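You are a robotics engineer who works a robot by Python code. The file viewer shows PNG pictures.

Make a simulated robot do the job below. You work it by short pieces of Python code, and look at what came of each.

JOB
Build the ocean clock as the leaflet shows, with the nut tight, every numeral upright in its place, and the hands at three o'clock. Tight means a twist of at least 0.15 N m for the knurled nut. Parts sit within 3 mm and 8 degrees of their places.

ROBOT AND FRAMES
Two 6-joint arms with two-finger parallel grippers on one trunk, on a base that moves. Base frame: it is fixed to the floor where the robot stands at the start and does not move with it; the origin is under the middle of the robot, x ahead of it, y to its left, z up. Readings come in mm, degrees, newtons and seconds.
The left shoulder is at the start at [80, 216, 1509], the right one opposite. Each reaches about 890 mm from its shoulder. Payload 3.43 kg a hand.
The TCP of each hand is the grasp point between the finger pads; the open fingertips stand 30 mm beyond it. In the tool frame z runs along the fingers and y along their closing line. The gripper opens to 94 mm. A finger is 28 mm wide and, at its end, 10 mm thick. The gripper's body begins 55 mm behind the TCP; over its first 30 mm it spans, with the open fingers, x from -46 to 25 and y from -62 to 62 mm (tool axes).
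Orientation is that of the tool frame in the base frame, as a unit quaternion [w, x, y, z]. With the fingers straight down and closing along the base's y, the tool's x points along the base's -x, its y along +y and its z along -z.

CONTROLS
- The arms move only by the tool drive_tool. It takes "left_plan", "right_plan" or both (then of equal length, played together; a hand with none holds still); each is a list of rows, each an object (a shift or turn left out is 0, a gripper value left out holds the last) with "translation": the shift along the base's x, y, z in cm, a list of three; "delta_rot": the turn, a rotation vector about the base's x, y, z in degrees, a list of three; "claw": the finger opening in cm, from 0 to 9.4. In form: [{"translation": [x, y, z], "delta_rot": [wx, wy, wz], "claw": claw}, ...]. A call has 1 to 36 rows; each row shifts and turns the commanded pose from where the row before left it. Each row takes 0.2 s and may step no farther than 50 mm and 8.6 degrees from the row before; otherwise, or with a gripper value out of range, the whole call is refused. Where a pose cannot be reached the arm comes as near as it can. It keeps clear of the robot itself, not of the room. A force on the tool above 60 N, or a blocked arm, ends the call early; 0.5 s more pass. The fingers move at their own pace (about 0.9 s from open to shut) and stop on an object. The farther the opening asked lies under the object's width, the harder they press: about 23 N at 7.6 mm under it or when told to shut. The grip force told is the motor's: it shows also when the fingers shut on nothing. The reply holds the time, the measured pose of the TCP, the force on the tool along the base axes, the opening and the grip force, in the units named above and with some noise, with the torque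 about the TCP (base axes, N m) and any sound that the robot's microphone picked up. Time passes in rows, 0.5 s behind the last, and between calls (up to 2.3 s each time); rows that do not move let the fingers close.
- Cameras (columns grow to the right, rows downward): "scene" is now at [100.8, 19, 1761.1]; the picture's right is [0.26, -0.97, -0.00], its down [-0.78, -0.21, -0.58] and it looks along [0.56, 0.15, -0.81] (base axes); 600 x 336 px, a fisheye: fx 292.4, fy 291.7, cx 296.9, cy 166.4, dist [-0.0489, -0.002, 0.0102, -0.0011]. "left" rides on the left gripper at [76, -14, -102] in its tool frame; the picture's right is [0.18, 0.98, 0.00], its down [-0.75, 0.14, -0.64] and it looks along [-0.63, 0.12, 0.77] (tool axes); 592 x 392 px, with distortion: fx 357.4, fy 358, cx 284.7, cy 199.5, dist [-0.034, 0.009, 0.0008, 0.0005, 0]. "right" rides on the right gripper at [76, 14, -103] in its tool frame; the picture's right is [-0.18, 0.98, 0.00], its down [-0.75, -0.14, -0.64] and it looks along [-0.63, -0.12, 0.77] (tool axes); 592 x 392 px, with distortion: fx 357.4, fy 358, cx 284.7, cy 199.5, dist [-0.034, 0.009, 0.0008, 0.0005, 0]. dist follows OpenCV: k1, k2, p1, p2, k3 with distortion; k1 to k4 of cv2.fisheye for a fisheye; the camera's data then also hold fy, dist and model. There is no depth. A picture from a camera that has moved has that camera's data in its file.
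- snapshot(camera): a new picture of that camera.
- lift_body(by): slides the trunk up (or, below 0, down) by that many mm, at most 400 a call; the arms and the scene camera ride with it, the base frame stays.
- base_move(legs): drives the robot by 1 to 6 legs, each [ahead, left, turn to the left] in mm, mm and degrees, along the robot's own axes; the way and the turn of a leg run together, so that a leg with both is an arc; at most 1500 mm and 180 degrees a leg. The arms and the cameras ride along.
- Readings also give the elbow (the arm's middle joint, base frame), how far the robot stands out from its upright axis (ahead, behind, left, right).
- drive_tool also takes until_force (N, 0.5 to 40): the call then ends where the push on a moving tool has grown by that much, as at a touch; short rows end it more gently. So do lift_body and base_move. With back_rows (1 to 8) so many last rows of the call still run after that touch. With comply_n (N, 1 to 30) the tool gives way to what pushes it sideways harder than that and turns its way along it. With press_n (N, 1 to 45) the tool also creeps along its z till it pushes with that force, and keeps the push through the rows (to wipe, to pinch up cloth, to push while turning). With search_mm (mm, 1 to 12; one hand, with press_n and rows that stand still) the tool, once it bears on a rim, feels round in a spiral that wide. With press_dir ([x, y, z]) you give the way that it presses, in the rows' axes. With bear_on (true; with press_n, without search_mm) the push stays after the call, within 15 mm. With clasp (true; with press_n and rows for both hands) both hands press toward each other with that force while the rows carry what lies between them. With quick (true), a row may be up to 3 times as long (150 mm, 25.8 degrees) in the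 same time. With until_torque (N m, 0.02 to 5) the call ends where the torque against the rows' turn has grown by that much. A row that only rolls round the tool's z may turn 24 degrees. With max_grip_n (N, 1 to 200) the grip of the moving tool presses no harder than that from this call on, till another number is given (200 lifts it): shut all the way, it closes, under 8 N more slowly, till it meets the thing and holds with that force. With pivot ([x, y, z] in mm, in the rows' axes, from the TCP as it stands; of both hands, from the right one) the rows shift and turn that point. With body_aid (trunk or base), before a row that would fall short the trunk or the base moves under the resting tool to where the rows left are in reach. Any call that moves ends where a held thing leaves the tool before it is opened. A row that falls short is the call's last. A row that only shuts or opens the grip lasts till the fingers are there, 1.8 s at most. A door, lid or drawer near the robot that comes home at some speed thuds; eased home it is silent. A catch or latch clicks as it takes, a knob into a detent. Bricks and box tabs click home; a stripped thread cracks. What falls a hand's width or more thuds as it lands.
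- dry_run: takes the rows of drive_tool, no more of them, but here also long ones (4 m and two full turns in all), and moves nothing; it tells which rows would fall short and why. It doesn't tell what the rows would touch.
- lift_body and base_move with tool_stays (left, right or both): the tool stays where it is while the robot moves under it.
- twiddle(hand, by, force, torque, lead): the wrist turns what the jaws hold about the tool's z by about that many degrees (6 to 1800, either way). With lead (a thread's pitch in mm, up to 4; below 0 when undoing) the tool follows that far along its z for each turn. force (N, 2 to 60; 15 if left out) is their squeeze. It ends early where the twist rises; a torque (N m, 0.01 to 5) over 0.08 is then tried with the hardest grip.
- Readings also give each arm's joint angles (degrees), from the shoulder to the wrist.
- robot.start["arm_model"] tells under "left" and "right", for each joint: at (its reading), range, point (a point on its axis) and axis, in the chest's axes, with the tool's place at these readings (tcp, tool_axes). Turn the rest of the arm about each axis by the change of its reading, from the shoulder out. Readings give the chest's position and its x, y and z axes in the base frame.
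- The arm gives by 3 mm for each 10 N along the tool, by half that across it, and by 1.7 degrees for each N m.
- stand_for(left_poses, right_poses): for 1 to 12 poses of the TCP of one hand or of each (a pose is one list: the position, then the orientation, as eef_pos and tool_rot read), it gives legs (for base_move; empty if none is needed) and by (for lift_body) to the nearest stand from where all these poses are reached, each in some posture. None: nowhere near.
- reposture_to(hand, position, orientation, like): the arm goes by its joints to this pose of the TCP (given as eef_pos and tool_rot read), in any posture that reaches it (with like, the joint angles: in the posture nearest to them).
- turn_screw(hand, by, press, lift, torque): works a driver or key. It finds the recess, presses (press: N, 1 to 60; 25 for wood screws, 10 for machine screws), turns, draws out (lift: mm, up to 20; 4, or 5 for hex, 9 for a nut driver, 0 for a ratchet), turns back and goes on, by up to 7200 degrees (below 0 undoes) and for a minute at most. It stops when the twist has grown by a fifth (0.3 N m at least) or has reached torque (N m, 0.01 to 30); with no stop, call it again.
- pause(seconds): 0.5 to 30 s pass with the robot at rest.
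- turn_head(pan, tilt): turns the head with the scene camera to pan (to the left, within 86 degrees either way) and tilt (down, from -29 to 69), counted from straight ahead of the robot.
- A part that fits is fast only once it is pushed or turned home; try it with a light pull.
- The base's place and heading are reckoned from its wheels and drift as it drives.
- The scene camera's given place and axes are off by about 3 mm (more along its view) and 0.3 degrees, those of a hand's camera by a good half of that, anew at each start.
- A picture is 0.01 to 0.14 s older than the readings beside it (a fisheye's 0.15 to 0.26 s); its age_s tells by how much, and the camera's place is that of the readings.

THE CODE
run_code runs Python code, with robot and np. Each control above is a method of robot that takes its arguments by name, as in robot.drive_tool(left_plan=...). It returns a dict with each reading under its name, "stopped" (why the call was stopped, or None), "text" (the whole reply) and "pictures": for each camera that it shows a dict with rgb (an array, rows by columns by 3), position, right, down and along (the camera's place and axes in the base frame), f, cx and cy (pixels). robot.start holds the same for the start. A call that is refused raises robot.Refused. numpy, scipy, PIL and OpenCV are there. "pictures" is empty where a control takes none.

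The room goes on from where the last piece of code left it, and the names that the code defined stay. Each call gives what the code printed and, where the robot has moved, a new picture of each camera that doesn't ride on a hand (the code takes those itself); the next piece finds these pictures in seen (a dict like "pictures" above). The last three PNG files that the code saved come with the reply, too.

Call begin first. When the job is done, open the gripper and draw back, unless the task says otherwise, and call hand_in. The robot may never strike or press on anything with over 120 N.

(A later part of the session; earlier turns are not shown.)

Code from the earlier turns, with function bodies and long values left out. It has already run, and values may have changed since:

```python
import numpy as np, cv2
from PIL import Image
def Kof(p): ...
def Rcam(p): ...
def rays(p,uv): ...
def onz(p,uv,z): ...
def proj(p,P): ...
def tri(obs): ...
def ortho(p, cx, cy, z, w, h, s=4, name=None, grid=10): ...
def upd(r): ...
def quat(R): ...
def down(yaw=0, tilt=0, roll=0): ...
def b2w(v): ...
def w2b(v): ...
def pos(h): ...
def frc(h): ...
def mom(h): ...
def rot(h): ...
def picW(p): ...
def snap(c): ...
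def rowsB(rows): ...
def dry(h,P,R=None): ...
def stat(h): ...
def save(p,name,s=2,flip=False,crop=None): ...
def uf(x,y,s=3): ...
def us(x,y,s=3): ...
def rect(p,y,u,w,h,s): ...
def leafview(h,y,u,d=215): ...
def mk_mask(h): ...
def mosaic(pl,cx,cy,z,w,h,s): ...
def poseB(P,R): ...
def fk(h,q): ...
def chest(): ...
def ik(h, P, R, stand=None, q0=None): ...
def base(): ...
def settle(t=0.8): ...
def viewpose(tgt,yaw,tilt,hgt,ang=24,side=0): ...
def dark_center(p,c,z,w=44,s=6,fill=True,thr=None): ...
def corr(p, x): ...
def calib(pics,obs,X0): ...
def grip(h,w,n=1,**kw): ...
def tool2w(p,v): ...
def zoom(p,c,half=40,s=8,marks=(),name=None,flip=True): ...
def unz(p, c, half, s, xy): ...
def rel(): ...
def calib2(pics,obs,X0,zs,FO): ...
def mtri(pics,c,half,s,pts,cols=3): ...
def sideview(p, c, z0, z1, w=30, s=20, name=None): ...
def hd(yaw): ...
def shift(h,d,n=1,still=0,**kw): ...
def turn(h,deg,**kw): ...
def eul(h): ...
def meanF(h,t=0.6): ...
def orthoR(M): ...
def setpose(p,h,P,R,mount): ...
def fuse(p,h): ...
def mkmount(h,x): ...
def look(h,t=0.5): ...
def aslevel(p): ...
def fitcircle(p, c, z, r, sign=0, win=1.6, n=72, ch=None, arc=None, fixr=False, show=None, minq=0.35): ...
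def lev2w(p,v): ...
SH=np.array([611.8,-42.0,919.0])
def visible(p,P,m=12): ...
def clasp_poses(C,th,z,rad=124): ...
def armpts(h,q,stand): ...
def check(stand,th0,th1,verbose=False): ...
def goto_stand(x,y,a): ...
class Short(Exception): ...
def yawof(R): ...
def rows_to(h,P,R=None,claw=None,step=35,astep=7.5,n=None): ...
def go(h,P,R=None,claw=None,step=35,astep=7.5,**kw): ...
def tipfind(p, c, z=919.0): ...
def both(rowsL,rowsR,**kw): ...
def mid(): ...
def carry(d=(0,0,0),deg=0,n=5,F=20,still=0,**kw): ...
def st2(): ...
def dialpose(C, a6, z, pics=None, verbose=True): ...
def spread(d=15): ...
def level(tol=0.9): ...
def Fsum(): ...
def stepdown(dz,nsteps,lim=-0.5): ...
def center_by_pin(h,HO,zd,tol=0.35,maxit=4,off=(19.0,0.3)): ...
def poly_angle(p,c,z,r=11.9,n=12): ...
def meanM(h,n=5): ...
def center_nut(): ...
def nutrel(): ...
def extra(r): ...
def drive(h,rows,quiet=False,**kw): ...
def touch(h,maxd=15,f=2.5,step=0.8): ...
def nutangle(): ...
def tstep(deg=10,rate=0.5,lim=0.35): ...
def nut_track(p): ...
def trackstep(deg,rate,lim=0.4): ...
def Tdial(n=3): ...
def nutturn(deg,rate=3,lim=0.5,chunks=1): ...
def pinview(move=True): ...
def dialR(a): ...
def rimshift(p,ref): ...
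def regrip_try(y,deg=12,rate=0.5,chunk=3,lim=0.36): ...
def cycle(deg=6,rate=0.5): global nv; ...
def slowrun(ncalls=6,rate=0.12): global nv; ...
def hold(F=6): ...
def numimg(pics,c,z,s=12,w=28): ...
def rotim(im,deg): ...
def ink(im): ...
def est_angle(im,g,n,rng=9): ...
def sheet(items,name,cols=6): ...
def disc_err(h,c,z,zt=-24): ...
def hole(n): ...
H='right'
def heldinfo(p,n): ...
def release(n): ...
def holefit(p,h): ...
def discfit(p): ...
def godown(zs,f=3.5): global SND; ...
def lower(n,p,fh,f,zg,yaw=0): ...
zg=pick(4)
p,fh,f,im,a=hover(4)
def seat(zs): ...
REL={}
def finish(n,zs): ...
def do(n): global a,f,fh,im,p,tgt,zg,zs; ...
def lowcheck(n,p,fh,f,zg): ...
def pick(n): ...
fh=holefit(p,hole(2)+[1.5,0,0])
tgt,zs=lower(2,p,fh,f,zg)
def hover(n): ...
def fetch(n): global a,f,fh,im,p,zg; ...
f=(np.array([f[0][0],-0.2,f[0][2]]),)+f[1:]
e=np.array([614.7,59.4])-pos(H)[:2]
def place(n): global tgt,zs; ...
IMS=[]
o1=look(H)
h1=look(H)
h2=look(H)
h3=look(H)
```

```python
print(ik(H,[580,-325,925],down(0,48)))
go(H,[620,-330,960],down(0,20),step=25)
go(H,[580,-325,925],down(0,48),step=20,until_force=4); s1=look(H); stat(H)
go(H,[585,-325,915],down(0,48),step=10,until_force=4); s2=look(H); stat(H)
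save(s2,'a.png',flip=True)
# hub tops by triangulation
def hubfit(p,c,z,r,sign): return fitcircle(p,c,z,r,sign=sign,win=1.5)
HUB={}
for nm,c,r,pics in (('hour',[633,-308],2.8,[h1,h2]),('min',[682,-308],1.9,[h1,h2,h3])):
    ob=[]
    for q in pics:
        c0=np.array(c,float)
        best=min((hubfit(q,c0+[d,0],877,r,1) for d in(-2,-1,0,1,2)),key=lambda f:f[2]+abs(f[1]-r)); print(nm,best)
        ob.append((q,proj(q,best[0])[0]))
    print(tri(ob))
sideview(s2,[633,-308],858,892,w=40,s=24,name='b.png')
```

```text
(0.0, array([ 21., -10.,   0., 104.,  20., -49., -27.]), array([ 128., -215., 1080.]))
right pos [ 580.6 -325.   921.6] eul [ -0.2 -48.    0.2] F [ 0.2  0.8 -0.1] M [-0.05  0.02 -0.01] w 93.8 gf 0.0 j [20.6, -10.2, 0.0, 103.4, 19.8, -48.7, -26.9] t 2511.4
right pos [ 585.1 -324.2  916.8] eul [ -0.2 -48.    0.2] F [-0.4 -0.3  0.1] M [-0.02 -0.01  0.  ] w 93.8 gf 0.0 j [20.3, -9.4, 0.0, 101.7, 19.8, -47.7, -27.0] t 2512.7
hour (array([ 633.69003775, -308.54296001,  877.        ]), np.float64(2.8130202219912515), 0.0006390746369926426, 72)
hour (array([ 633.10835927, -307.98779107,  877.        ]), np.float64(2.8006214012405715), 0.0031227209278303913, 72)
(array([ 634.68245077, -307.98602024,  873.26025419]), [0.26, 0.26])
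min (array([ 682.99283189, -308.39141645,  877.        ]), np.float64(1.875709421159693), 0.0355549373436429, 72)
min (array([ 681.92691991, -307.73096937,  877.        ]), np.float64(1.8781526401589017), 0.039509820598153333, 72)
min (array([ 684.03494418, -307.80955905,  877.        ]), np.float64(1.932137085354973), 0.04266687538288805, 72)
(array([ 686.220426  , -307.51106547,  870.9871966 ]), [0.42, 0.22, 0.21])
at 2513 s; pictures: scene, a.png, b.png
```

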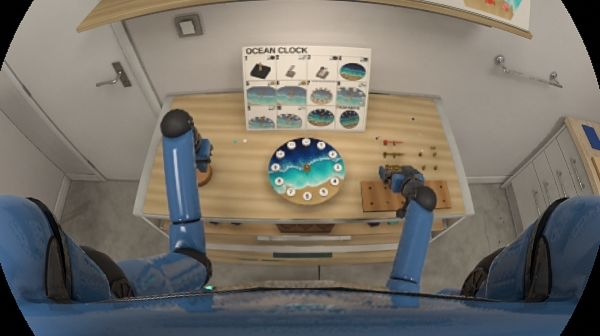

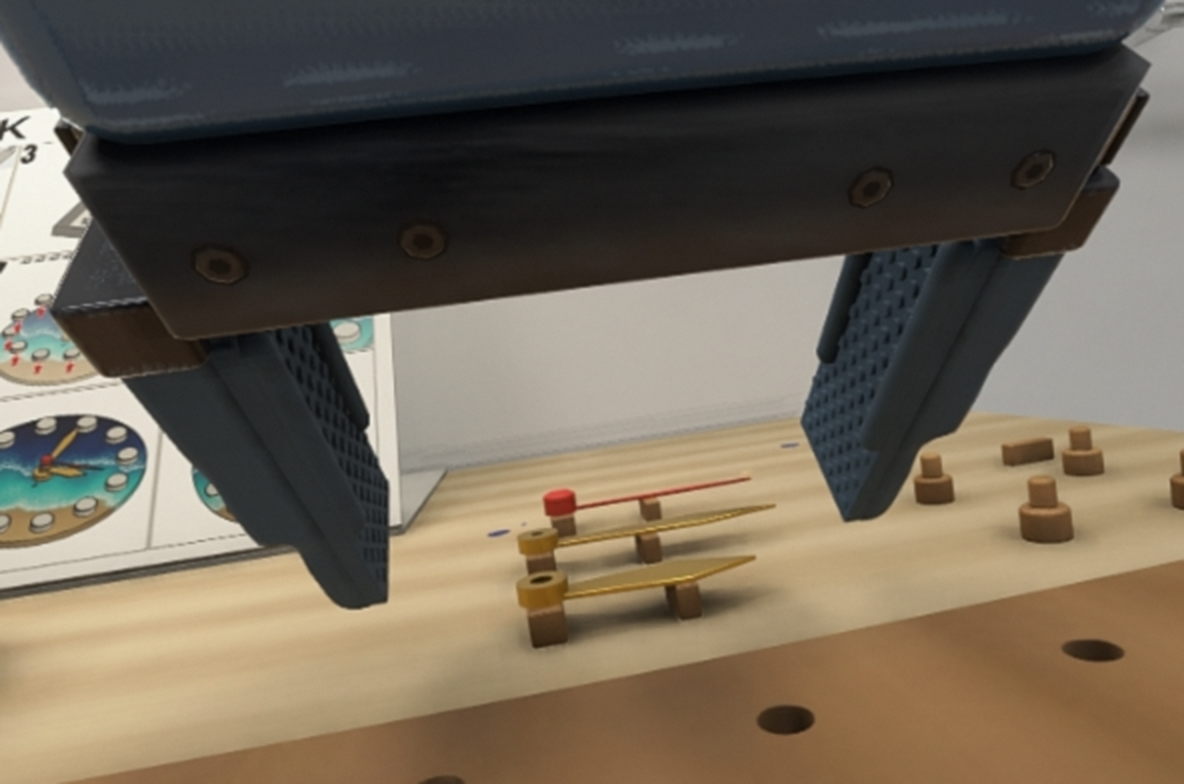

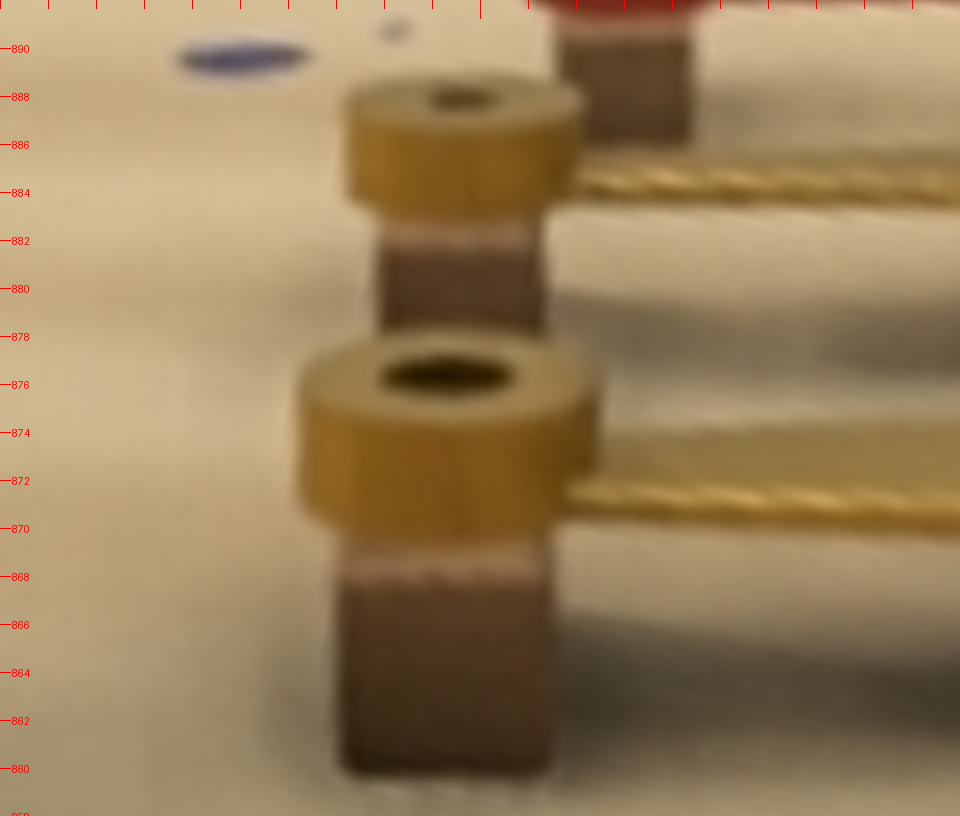

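```python
go(H,[610,-320,960],down(-20,20),step=20)
go(H,[634,-308,940],down(-90),claw=27,step=25)
go(H,[634,-308,912],down(-90),step=10,until_force=3)
p=look(H); stat(H)
f=fitcircle(p,[634,-308],876,2.8,sign=1,win=2.2); print(f, lev2w(p,[0,0,876-p['P'][2]]))
f2=fitcircle(p,f[0],876,6.25,sign=0,win=1); print(f2)
save(p,'a.png',flip=True); ortho(p,634,-318,876,60,50,s=14,name='b.png',grid=5)
```

```text
right pos [ 634.9 -309.9  912.3] eul [-90.    0.2  -0.3] F [ 0.2  0.3 -0.5] M [-0.01 -0.01  0.02] w 27.0 gf 0.1 j [10.6, 21.8, 0.0, 74.4, 0.1, -96.4, 79.8] t 2518.8
(array([ 632.84835398, -307.69184383,  876.        ]), np.float64(2.835029332460897), 0.004349258898794117, 72) [ 634.81262482 -309.7165606   876.0004591 ]
(array([ 632.8565736 , -307.67472132,  876.        ]), np.float64(6.403145388559166), 0.08507799848471542, 66)
at 2519 s; pictures: scene, a.png, b.png
```

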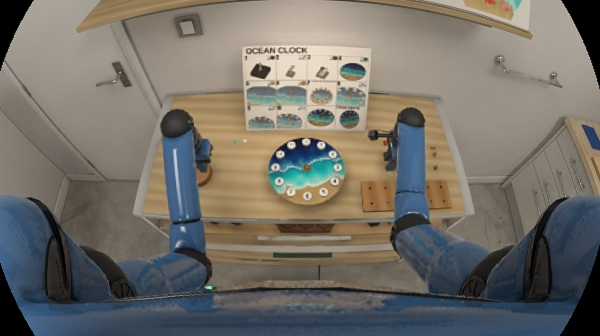

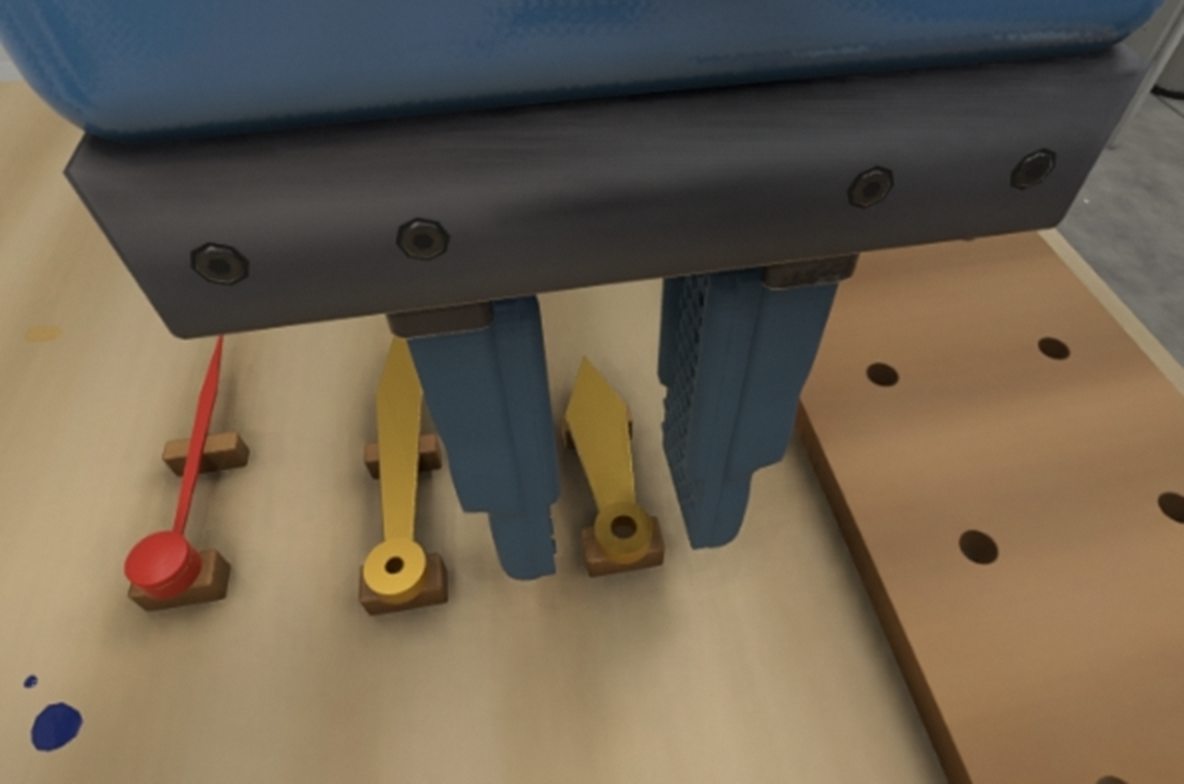

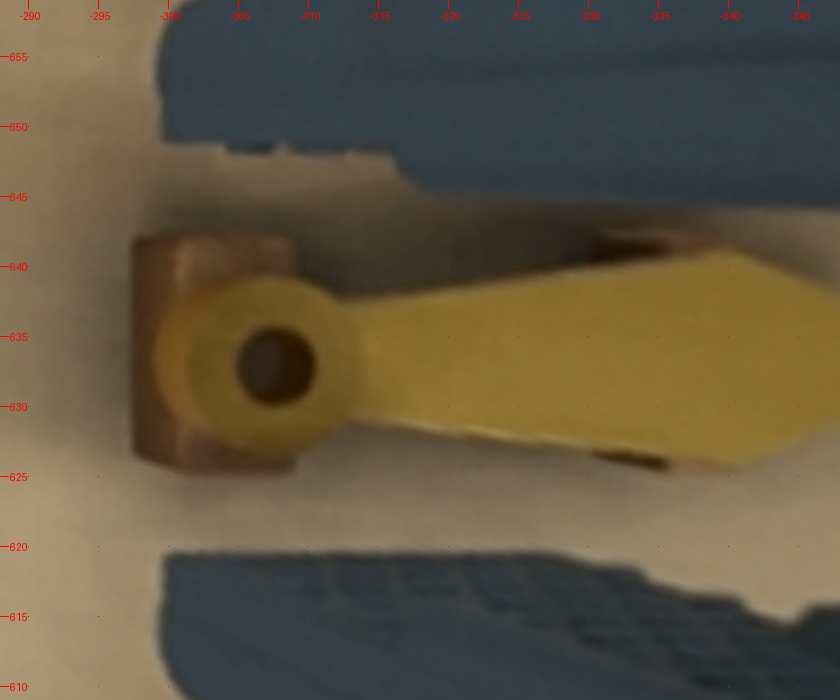

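```python
def huberr(c,z,r=2.8):
    p=look(H); f=fitcircle(p,c,z,r,sign=1,win=1.8)
    e=(f[0]-lev2w(p,[0,0,z-p['P'][2]]))[:2]; print('err',e.round(2),'r',round(f[1],2),round(f[2],2),'tcp',p['P'].round(1)); return e,p,f
shift(H,[-1.9,2.0,0])
e,p,f=huberr([632.9,-307.7],876)
t=touch(H,24,2.5,0.8); print(t); settle(0.5); stat(H); zt=pos(H)[2]
e,pt,f=huberr([632.9,-307.7],876)
f2=fitcircle(pt,f[0],876,6.4,sign=0,win=1); print(f2)
shift(H,[0,0,9.3],n=3)
e,p,f=huberr([632.9,-307.7],876); stat(H)
save(p,'a.png',flip=True)
```

```text
err [-0.12  0.52] r 2.83 0.01 tcp [ 633.2 -308.1  911.2]
True
right pos [ 633.  -307.6  891.5] eul [-90.    0.   -0.2] F [-0.1  0.   0.7] M [-0.03 -0.04  0.02] w 26.8 gf 0.2 j [10.4, 21.5, 0.0, 71.3, 0.1, -92.9, 80.0] t 2526.3
err [0.15 0.88] r 2.84 0.0 tcp [ 632.8 -307.4  891.6]
(array([ 632.88617969, -306.44940187,  876.        ]), np.float64(6.359922276174976), 0.04780792427401703, 39)
err [0.25 0.6 ] r 2.83 0.01 tcp [ 633.7 -307.8  901.3]
right pos [ 634.1 -307.5  901.3] eul [-90.    0.2  -0.3] F [-0.6 -0.2  0.7] M [ 0.01 -0.04  0.02] w 26.7 gf 0.0 j [10.4, 21.4, 0.0, 73.1, 0.1, -94.7, 80.0] t 2528.1
at 2528 s; pictures: scene, a.png
```

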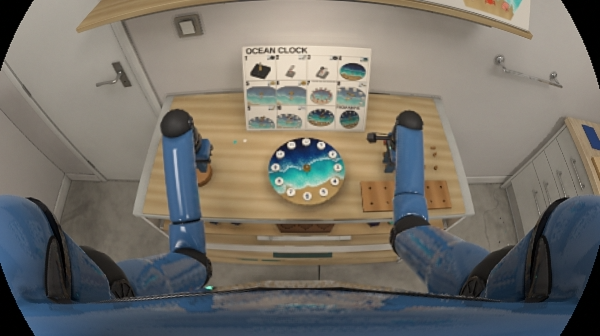

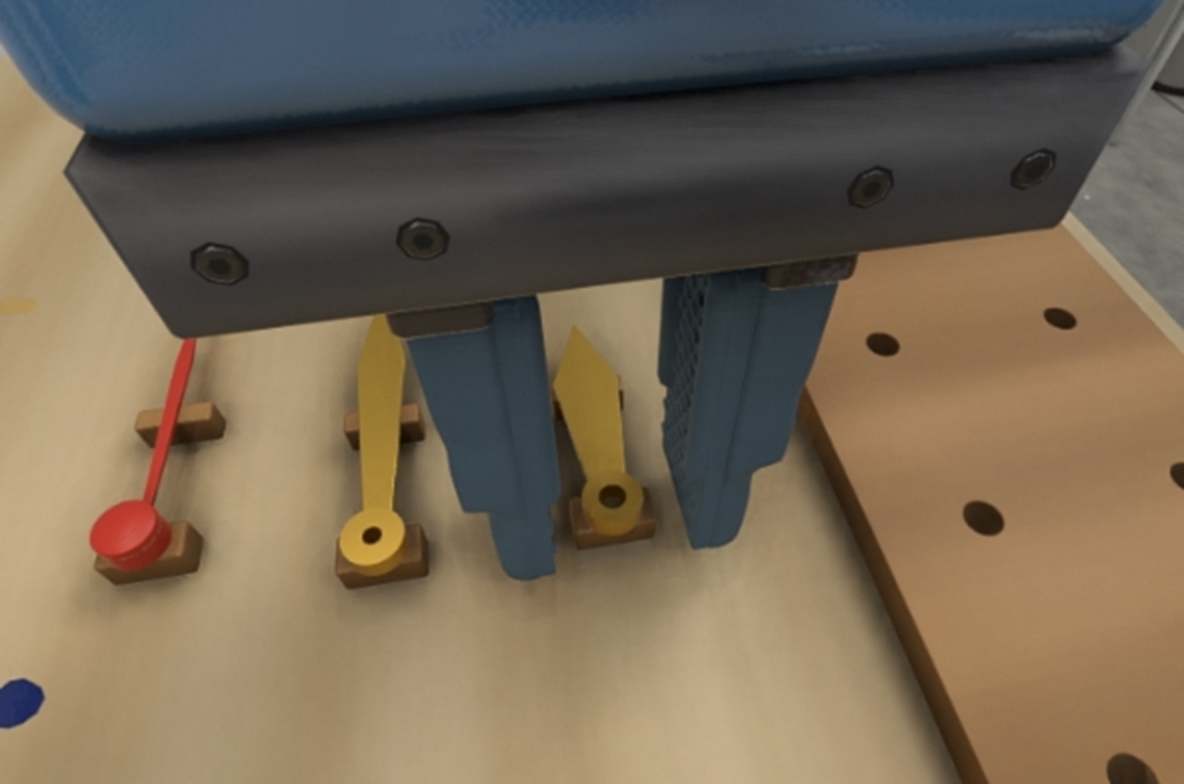

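```python
grip(H,19.5); 
shift(H,[0.1,0.3,-0.8])
e,p,f=huberr([633.7,-307.4],876); stat(H)
if np.linalg.norm(e)>1.2:
    shift(H,[e[0]*.7,e[1]*.7,(900.6-pos(H)[2])*.6]); e,p,f=huberr([633.7,-307.4],876)
zg=pos(H)[2]
grip(H,0,max_grip_n=12); settle(0.5); stat(H)
e,p,f=huberr([633.7,-307.4],876)
save(p,'a.png',flip=True); zoom(p,f[0],45,10,name='b.png')
```

```text
err [-0.49  0.09] r 2.83 0.0 tcp [ 634.5 -306.9  901. ]
right pos [ 635.  -306.   901.3] eul [-90.   -0.3  -0.2] F [ 0.9 -0.   0.2] M [-0.01  0.    0.01] w 19.9 gf 0.0 j [10.1, 21.5, 0.0, 72.8, -0.4, -94.5, 80.2] t 2530.3
right pos [ 632.  -306.8  901.5] eul [-89.8  -0.3   0.2] F [0.6 0.2 0.9] M [ 0.   -0.02  0.02] w 12.2 gf 11.3 j [10.2, 21.0, 0.0, 73.6, -0.3, -94.4, 80.2] t 2531.8
err [0.1  0.13] r 2.79 0.04 tcp [ 632.5 -307.   901.3]
at 2532 s; pictures: scene, a.png, b.png
```

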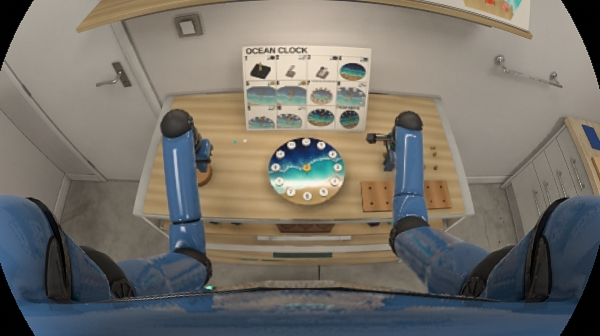

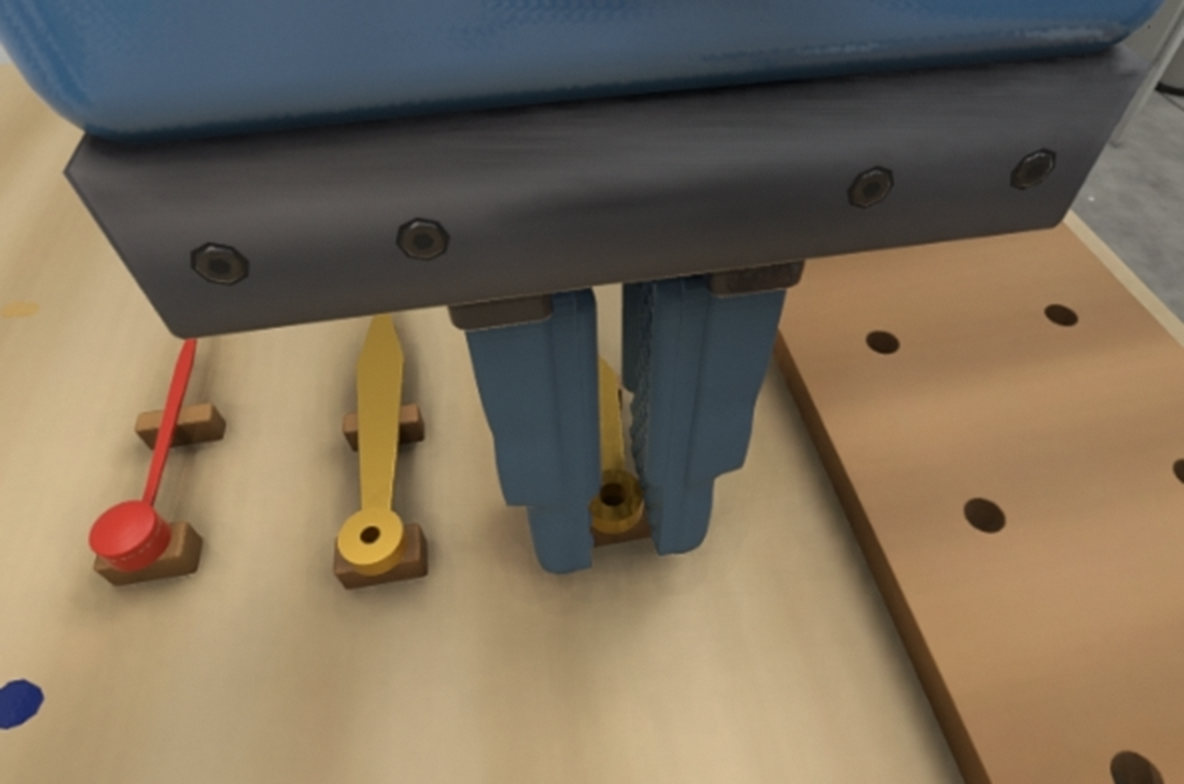

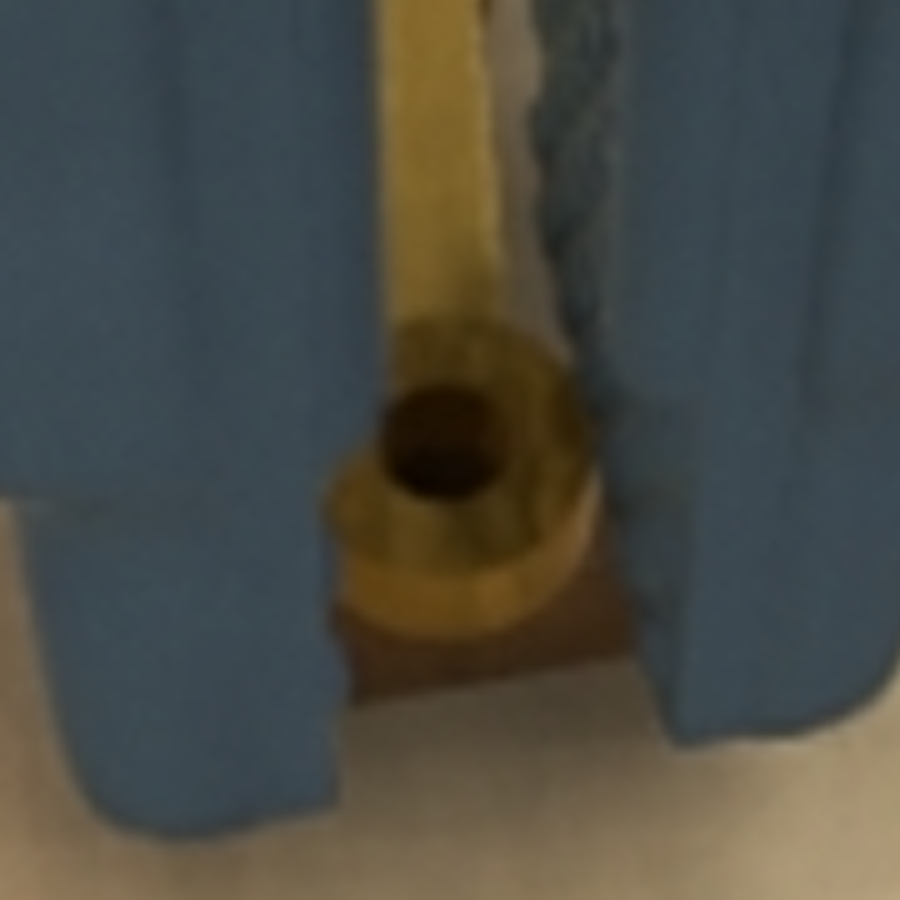

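```python
pg=p; f0=fitcircle(aslevel(pg),[0,0],-25.3,2.8,sign=1,win=1.5); print(f0)
shift(H,[0,0,8],n=4,until_force=4); p=look(H); print(fitcircle(aslevel(p),[0,0],-25.3,2.8,sign=1,win=1.5)); stat(H)
go(H,[632,-307,975],down(-90),step=15)
go(H,[613,-110,975],down(-90),step=25)
p=look(H); stat(H); print(fitcircle(aslevel(p),[0,0],-25.3,2.8,sign=1,win=1.5))
save(p,'a.png',flip=True)
a=ortho(aslevel(pg),20,0,-29,30,80,s=12); b=ortho(aslevel(p),20,0,-29,30,80,s=12); Image.fromarray(np.hstack([a,b])).save('b.png')
for P,y,t in [([560,90,960],-60,48),([520,60,955],-45,48),([500,40,950],-35,50),([613,110,960],-90,48)]:
    print(P,y,t,ik('left',P,down(y,t)))
```

```text
(array([ -0.10987534,   0.09415213, -25.3       ]), np.float64(2.7914982848007224), 0.04450666729322039, 69)
(array([  0.48185366,   0.35745821, -25.3       ]), np.float64(2.2675975310450758), 0.09540530545548664, 55)
right pos [ 634.1 -306.6  908.5] eul [-89.8  -0.3   0.1] F [-0.2 -0.6  0.3] M [-0.01  0.    0.01] w 12.2 gf 11.6 j [10.1, 21.1, 0.0, 74.9, -0.3, -95.7, 80.2] t 2533.9
right pos [ 613.6 -110.9  974.9] eul [-89.8   0.1  -0.2] F [0.3 0.3 0.5] M [ 0.01  0.01 -0.02] w 12.2 gf 11.3 j [-13.3, 20.2, 0.0, 88.2, 0.2, -108.5, 103.8] t 2538.0
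(array([ -0.14000364,   0.11668895, -25.3       ]), np.float64(2.805436994126801), 0.08301400632421085, 43)
[560, 90, 960] -60 48 (0.0, array([  2.,  -4.,   0., 104.,  43., -77., -64.]), array([ 165.,  207., 1077.]))
[520, 60, 955] -45 48 (0.0, array([ -9., -15.,   0., 113.,  30., -61., -42.]), array([  96.,  215., 1081.]))
[500, 40, 950] -35 50 (0.0, array([-20., -20.,   0., 115.,  16., -48., -21.]), array([  69.,  235., 1087.]))
[613, 110, 960] -90 48 (0.0, array([  6.,  18.,   0.,  77.,  48., -98., -91.]), array([ 296.,  224., 1107.]))
at 2538 s; pictures: scene, a.png, b.png
```

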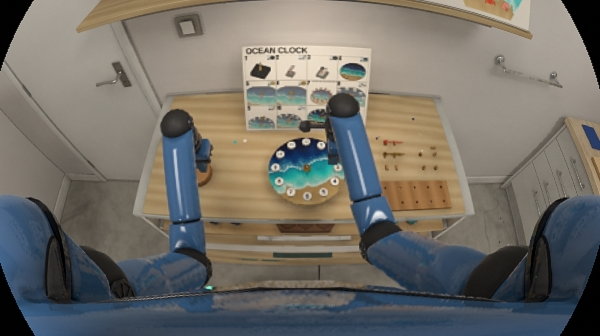

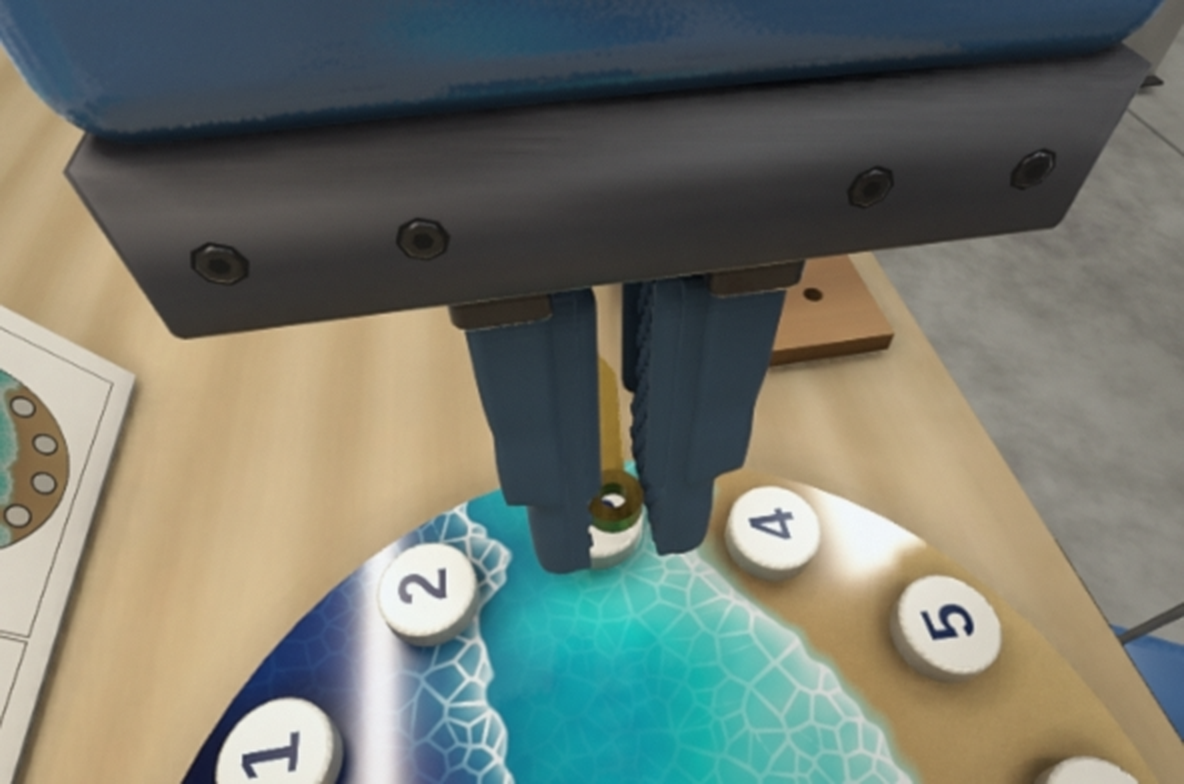

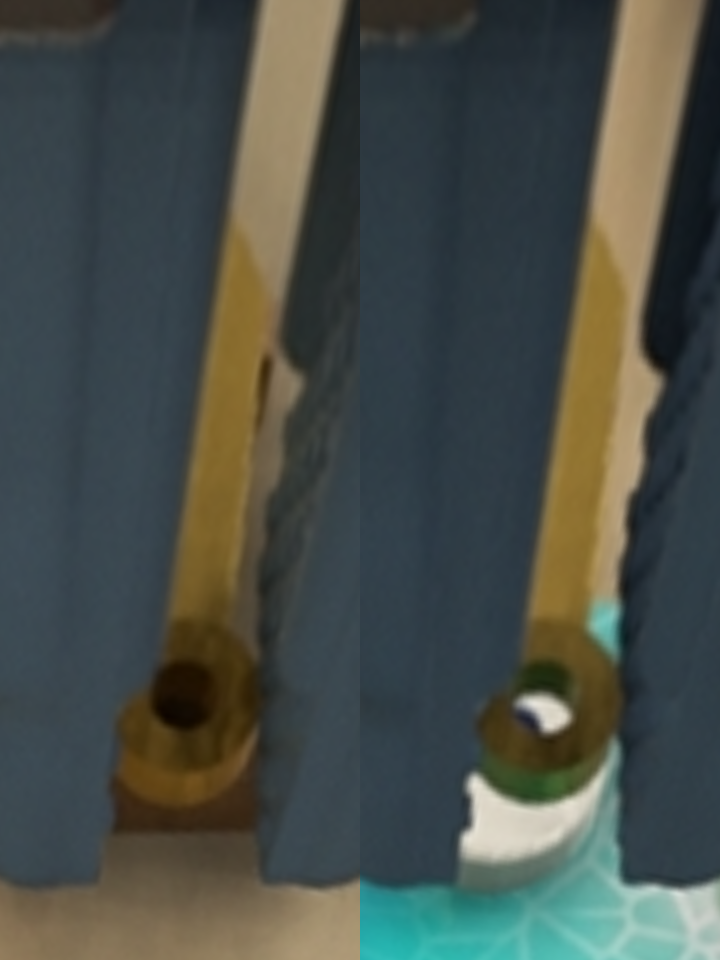

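```python
go(H,[613,-40,975],down(-90),step=25)
go(H,[613,-39,963],down(-90),step=10)
go('left',[520,130,975],down(-30,30),claw=70,step=25)
go('left',[503,45,950],down(-37,50),step=20,until_force=4)
p=look(H); pl=look('left',0); stat(H); stat('left')
save(p,'a.png',flip=True); save(pl,'b.png',flip=True)
zoom(p,[613,-37.5,912],45,10,name='c.png')
```

```text
right pos [612.3 -37.1 963.4] eul [-90.2  -0.    0.2] F [-0.2 -0.2 -0.3] M [0.   0.   0.01] w 12.2 gf 11.4 j [-21.8, 23.2, 0.0, 81.5, -0.2, -104.5, 112.5] t 2546.2
left pos [502.7  45.5 948.2] eul [-37.  -50.3  -0.3] F [ 1.1 -0.5 -0.2] M [-0.03  0.02  0.01] w 69.4 gf 0.1 j [-16.6, -19.2, 0.0, 114.5, 21.7, -48.9, -28.3] t 2546.2
at 2546 s; pictures: scene, a.png, b.png, c.png
```

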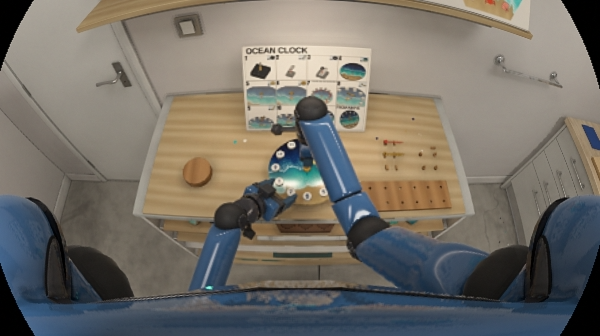

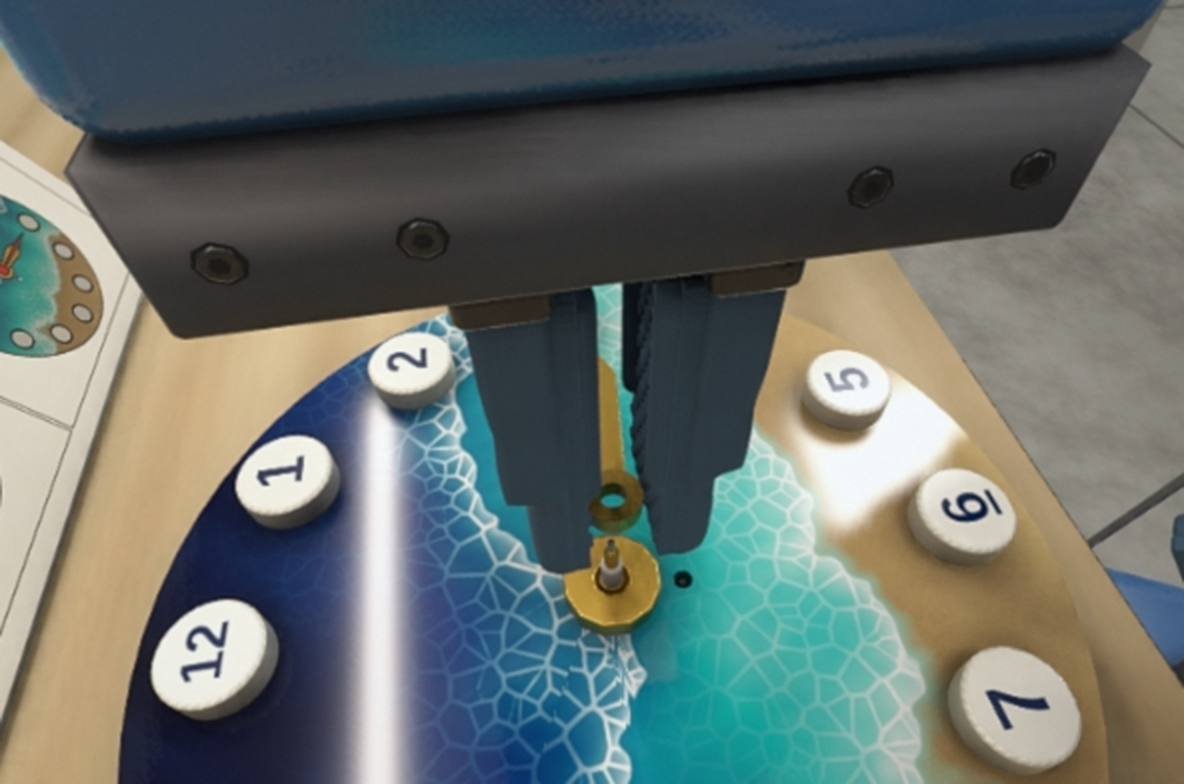

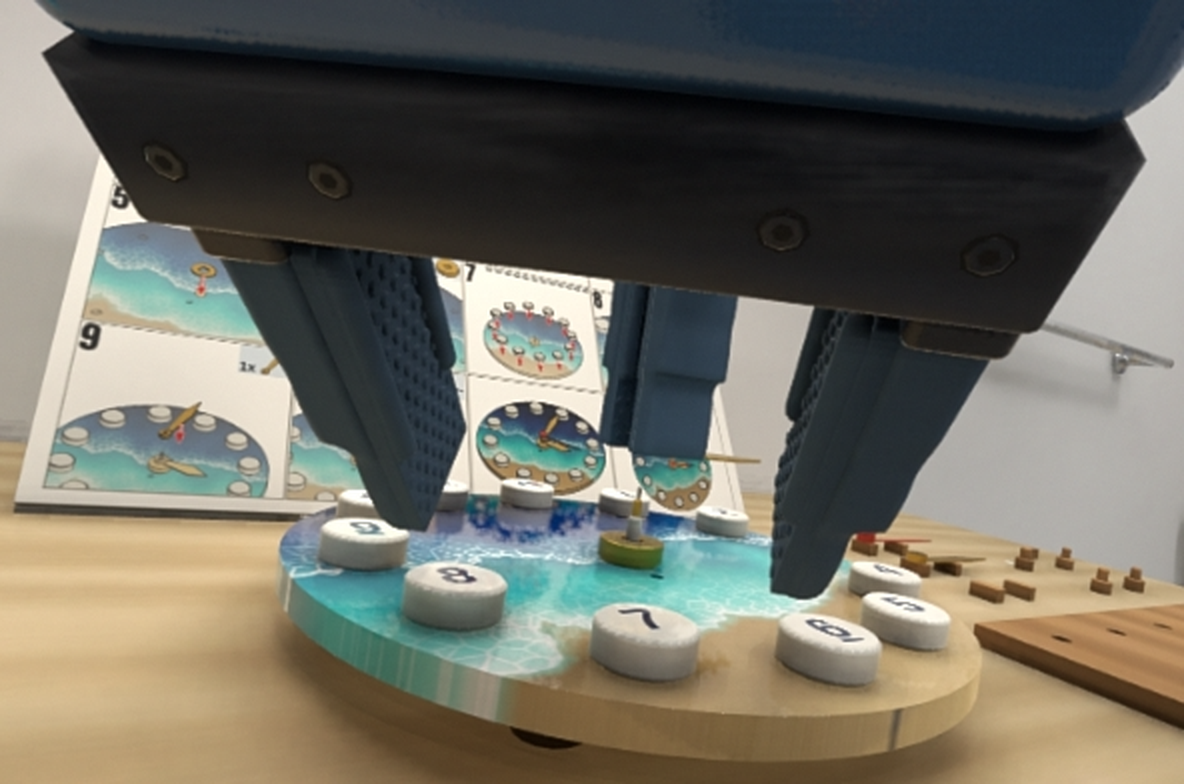

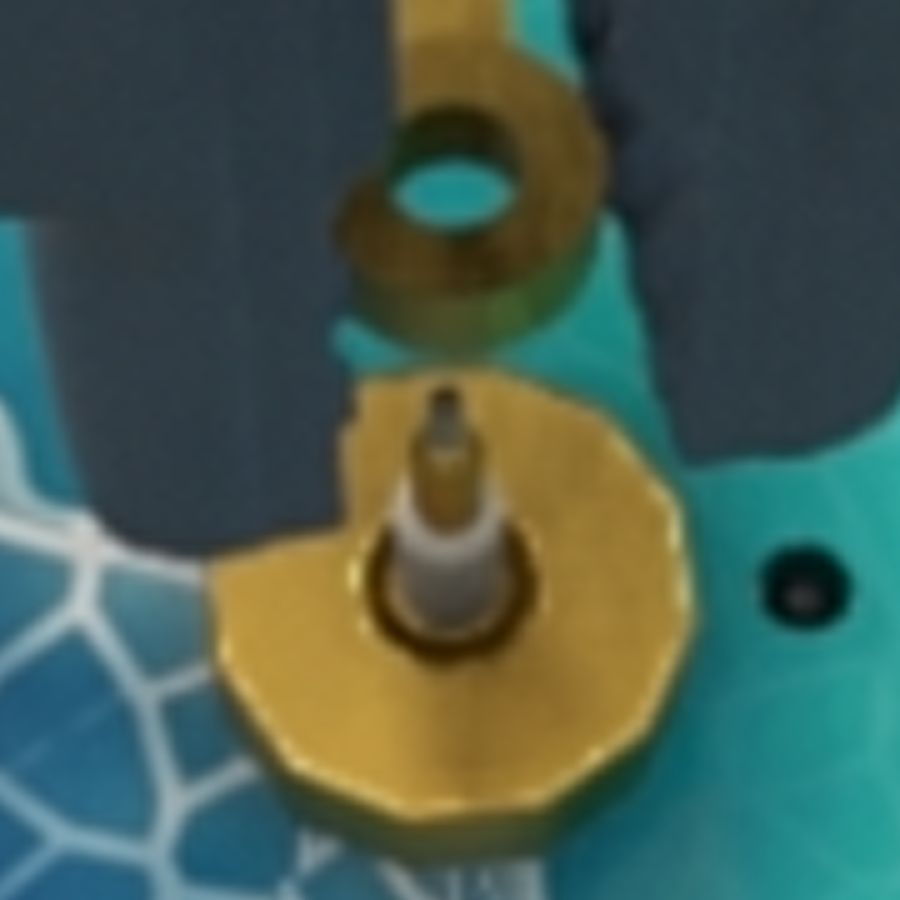

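```python
sideview(pl,[613,-37.5],888,942,w=70,s=15,name='a.png')
u0=np.round(proj(p,[613,-37.5,912])[0]).astype(int)
def z2uv(u0,half,s,xy):
    x,y=2*half*s-1-xy[0],2*half*s-1-xy[1]
    return np.array([(x-(s-1)/2)/s+u0[0]-half,(y-(s-1)/2)/s+u0[1]-half])
tipuv=z2uv(u0,45,10,(447,398)); 
for z in(918.5,919.5,920.5): print(z,onz(p,tipuv,z))
print('nut',fitcircle(p,[613,-37.5],900,3.9,sign=1,win=1.2,arc=(0,180)))
print('pinhole',fitcircle(p,[594,-37.5],891.2,2.45,sign=1,win=1.8))
print('hub',lev2w(p,[-0.12,0.1,-25.3]))
```

```text
918.5 [612.84189985 -36.70588775 918.5       ]
919.5 [612.93426484 -36.19204975 919.5       ]
920.5 [613.02662983 -35.67821174 920.5       ]
nut (array([612.85855241, -36.29132656, 900.        ]), np.float64(4.293341179212209), 0.04817358419808748, 72)
pinhole (array([594.04108554, -36.46329537, 891.2       ]), np.float64(2.382186217037552), 0.044390408799211745, 72)
hub [612.34651736 -37.31391901 937.87637168]
at 2546 s; pictures: a.png
```

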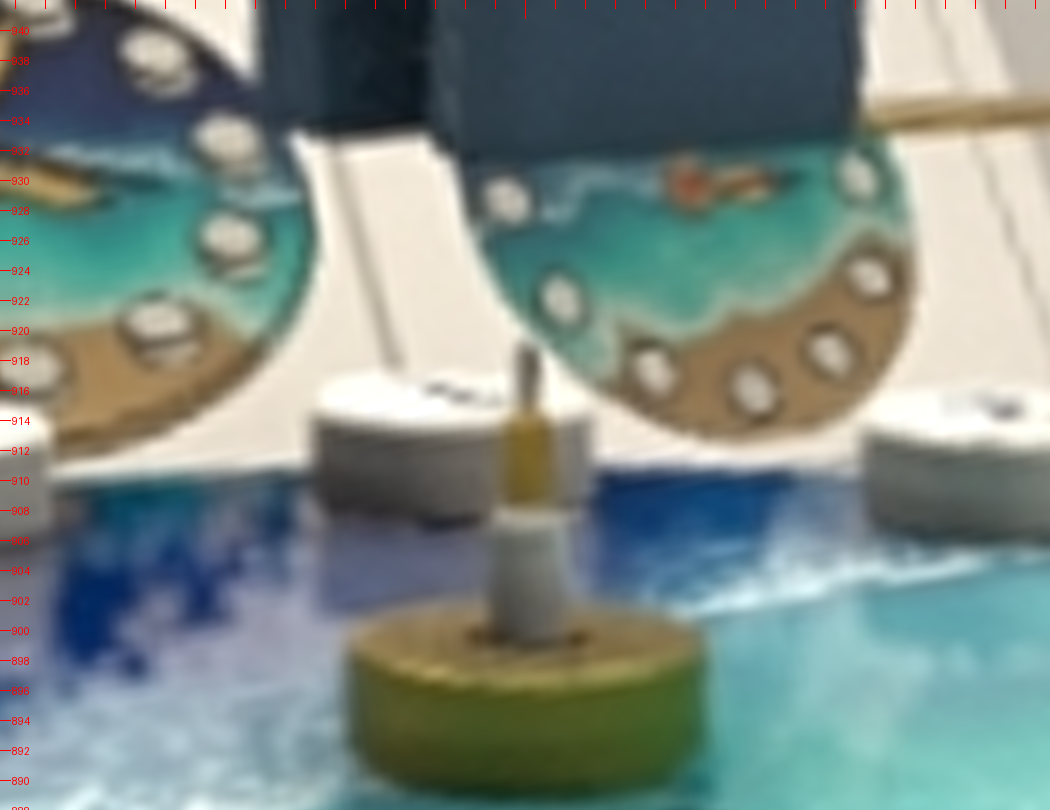

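```python
HUBL=np.array([-0.12,0.1,-25.3])
def shafterr(zn=899.5):
    p=look(H); y=yawof(p['R'])
    g=fitcircle(p,SH,zn,4.25,sign=1,win=1.6,arc=(y+90,y+270),fixr=True)
    ph=fitcircle(p,SH[:2]-[18.9,0.1],891.2,2.4,sign=1,win=1.8)
    hub=lev2w(p,HUBL)
    e=(g[0]-hub)[:2]; e2=(ph[0]+[18.85,0.1,0]-hub)[:2]
    print('err nut',e.round(2),round(g[2],2),'err pinhole',e2.round(2),round(ph[2],2),ph[3],'tcp',p['P'].round(1),'F',frc(H).round(1)); return e,e2,p
SH=np.array([612.9,-36.5])
shift(H,[0.5,0.8,-11],n=3,until_force=3)
e,e2,p=shafterr(); pl=look('left',0)
zoom(p,[613,-37.5,912],35,12,name='a.png'); sideview(pl,[613,-37.5],888,942,w=70,s=15,name='b.png')
```

```text
err nut [-0.14 -0.66] 0.08 err pinhole [-0.32 -0.61] 0.04 52 tcp [612.7 -37.6 953.9] F [ 0.2 -0.5 -0.3]
at 2548 s; pictures: scene, a.png, b.png
```

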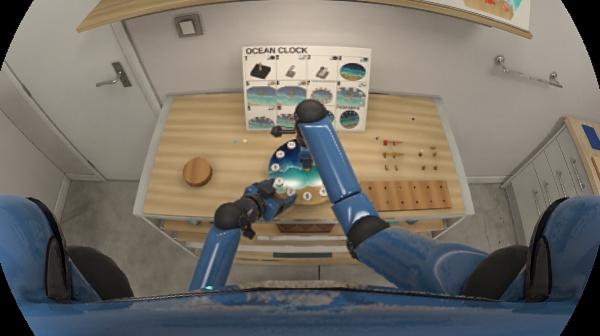

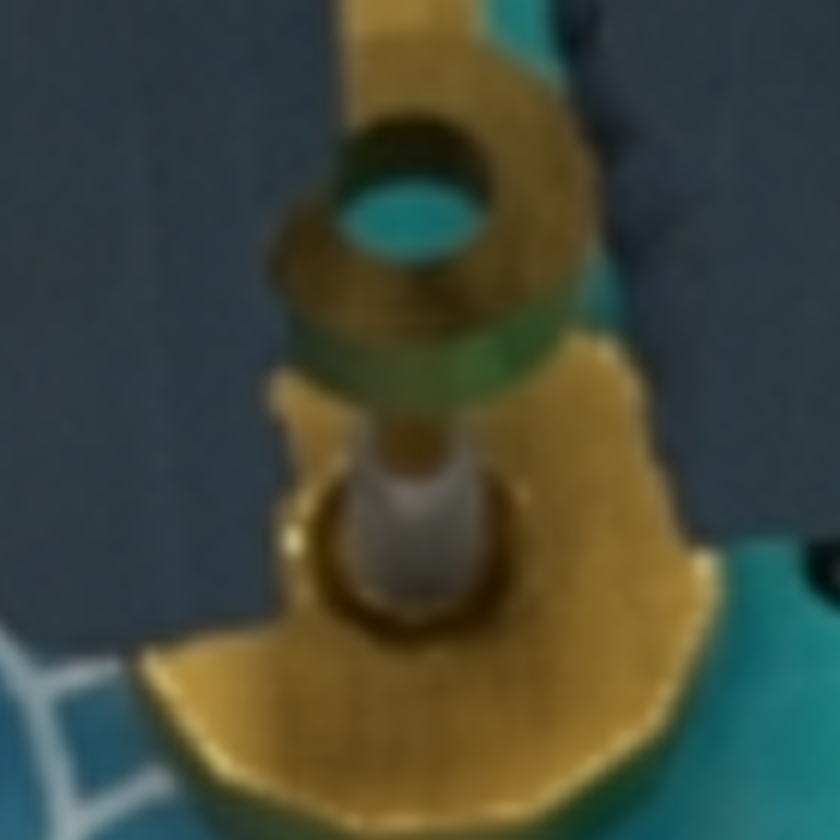

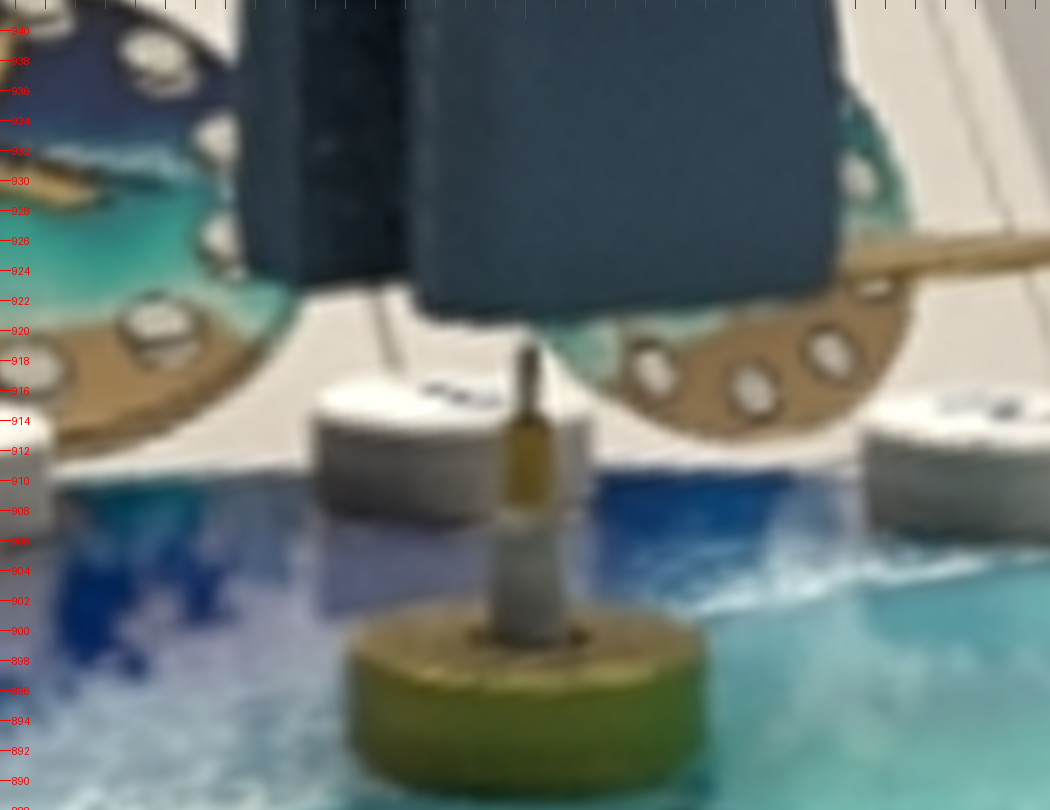

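```python
r=shift(H,[0,0.1,-13],n=16,until_force=2.5); print(r['stopped'])
e,e2,p=shafterr(); pl=look('left',0)
zoom(p,[613,-37.5,912],30,14,name='a.png'); sideview(pl,[613,-37.5],888,942,w=70,s=15,name='b.png')
```

```text
None
err nut [-0.18  0.79] 0.15 err pinhole [ 3.37 -3.55] 0.09 35 tcp [613.2 -38.3 940.2] F [ 0.1 -0.6 -0.2]
at 2552 s; pictures: scene, a.png, b.png
```

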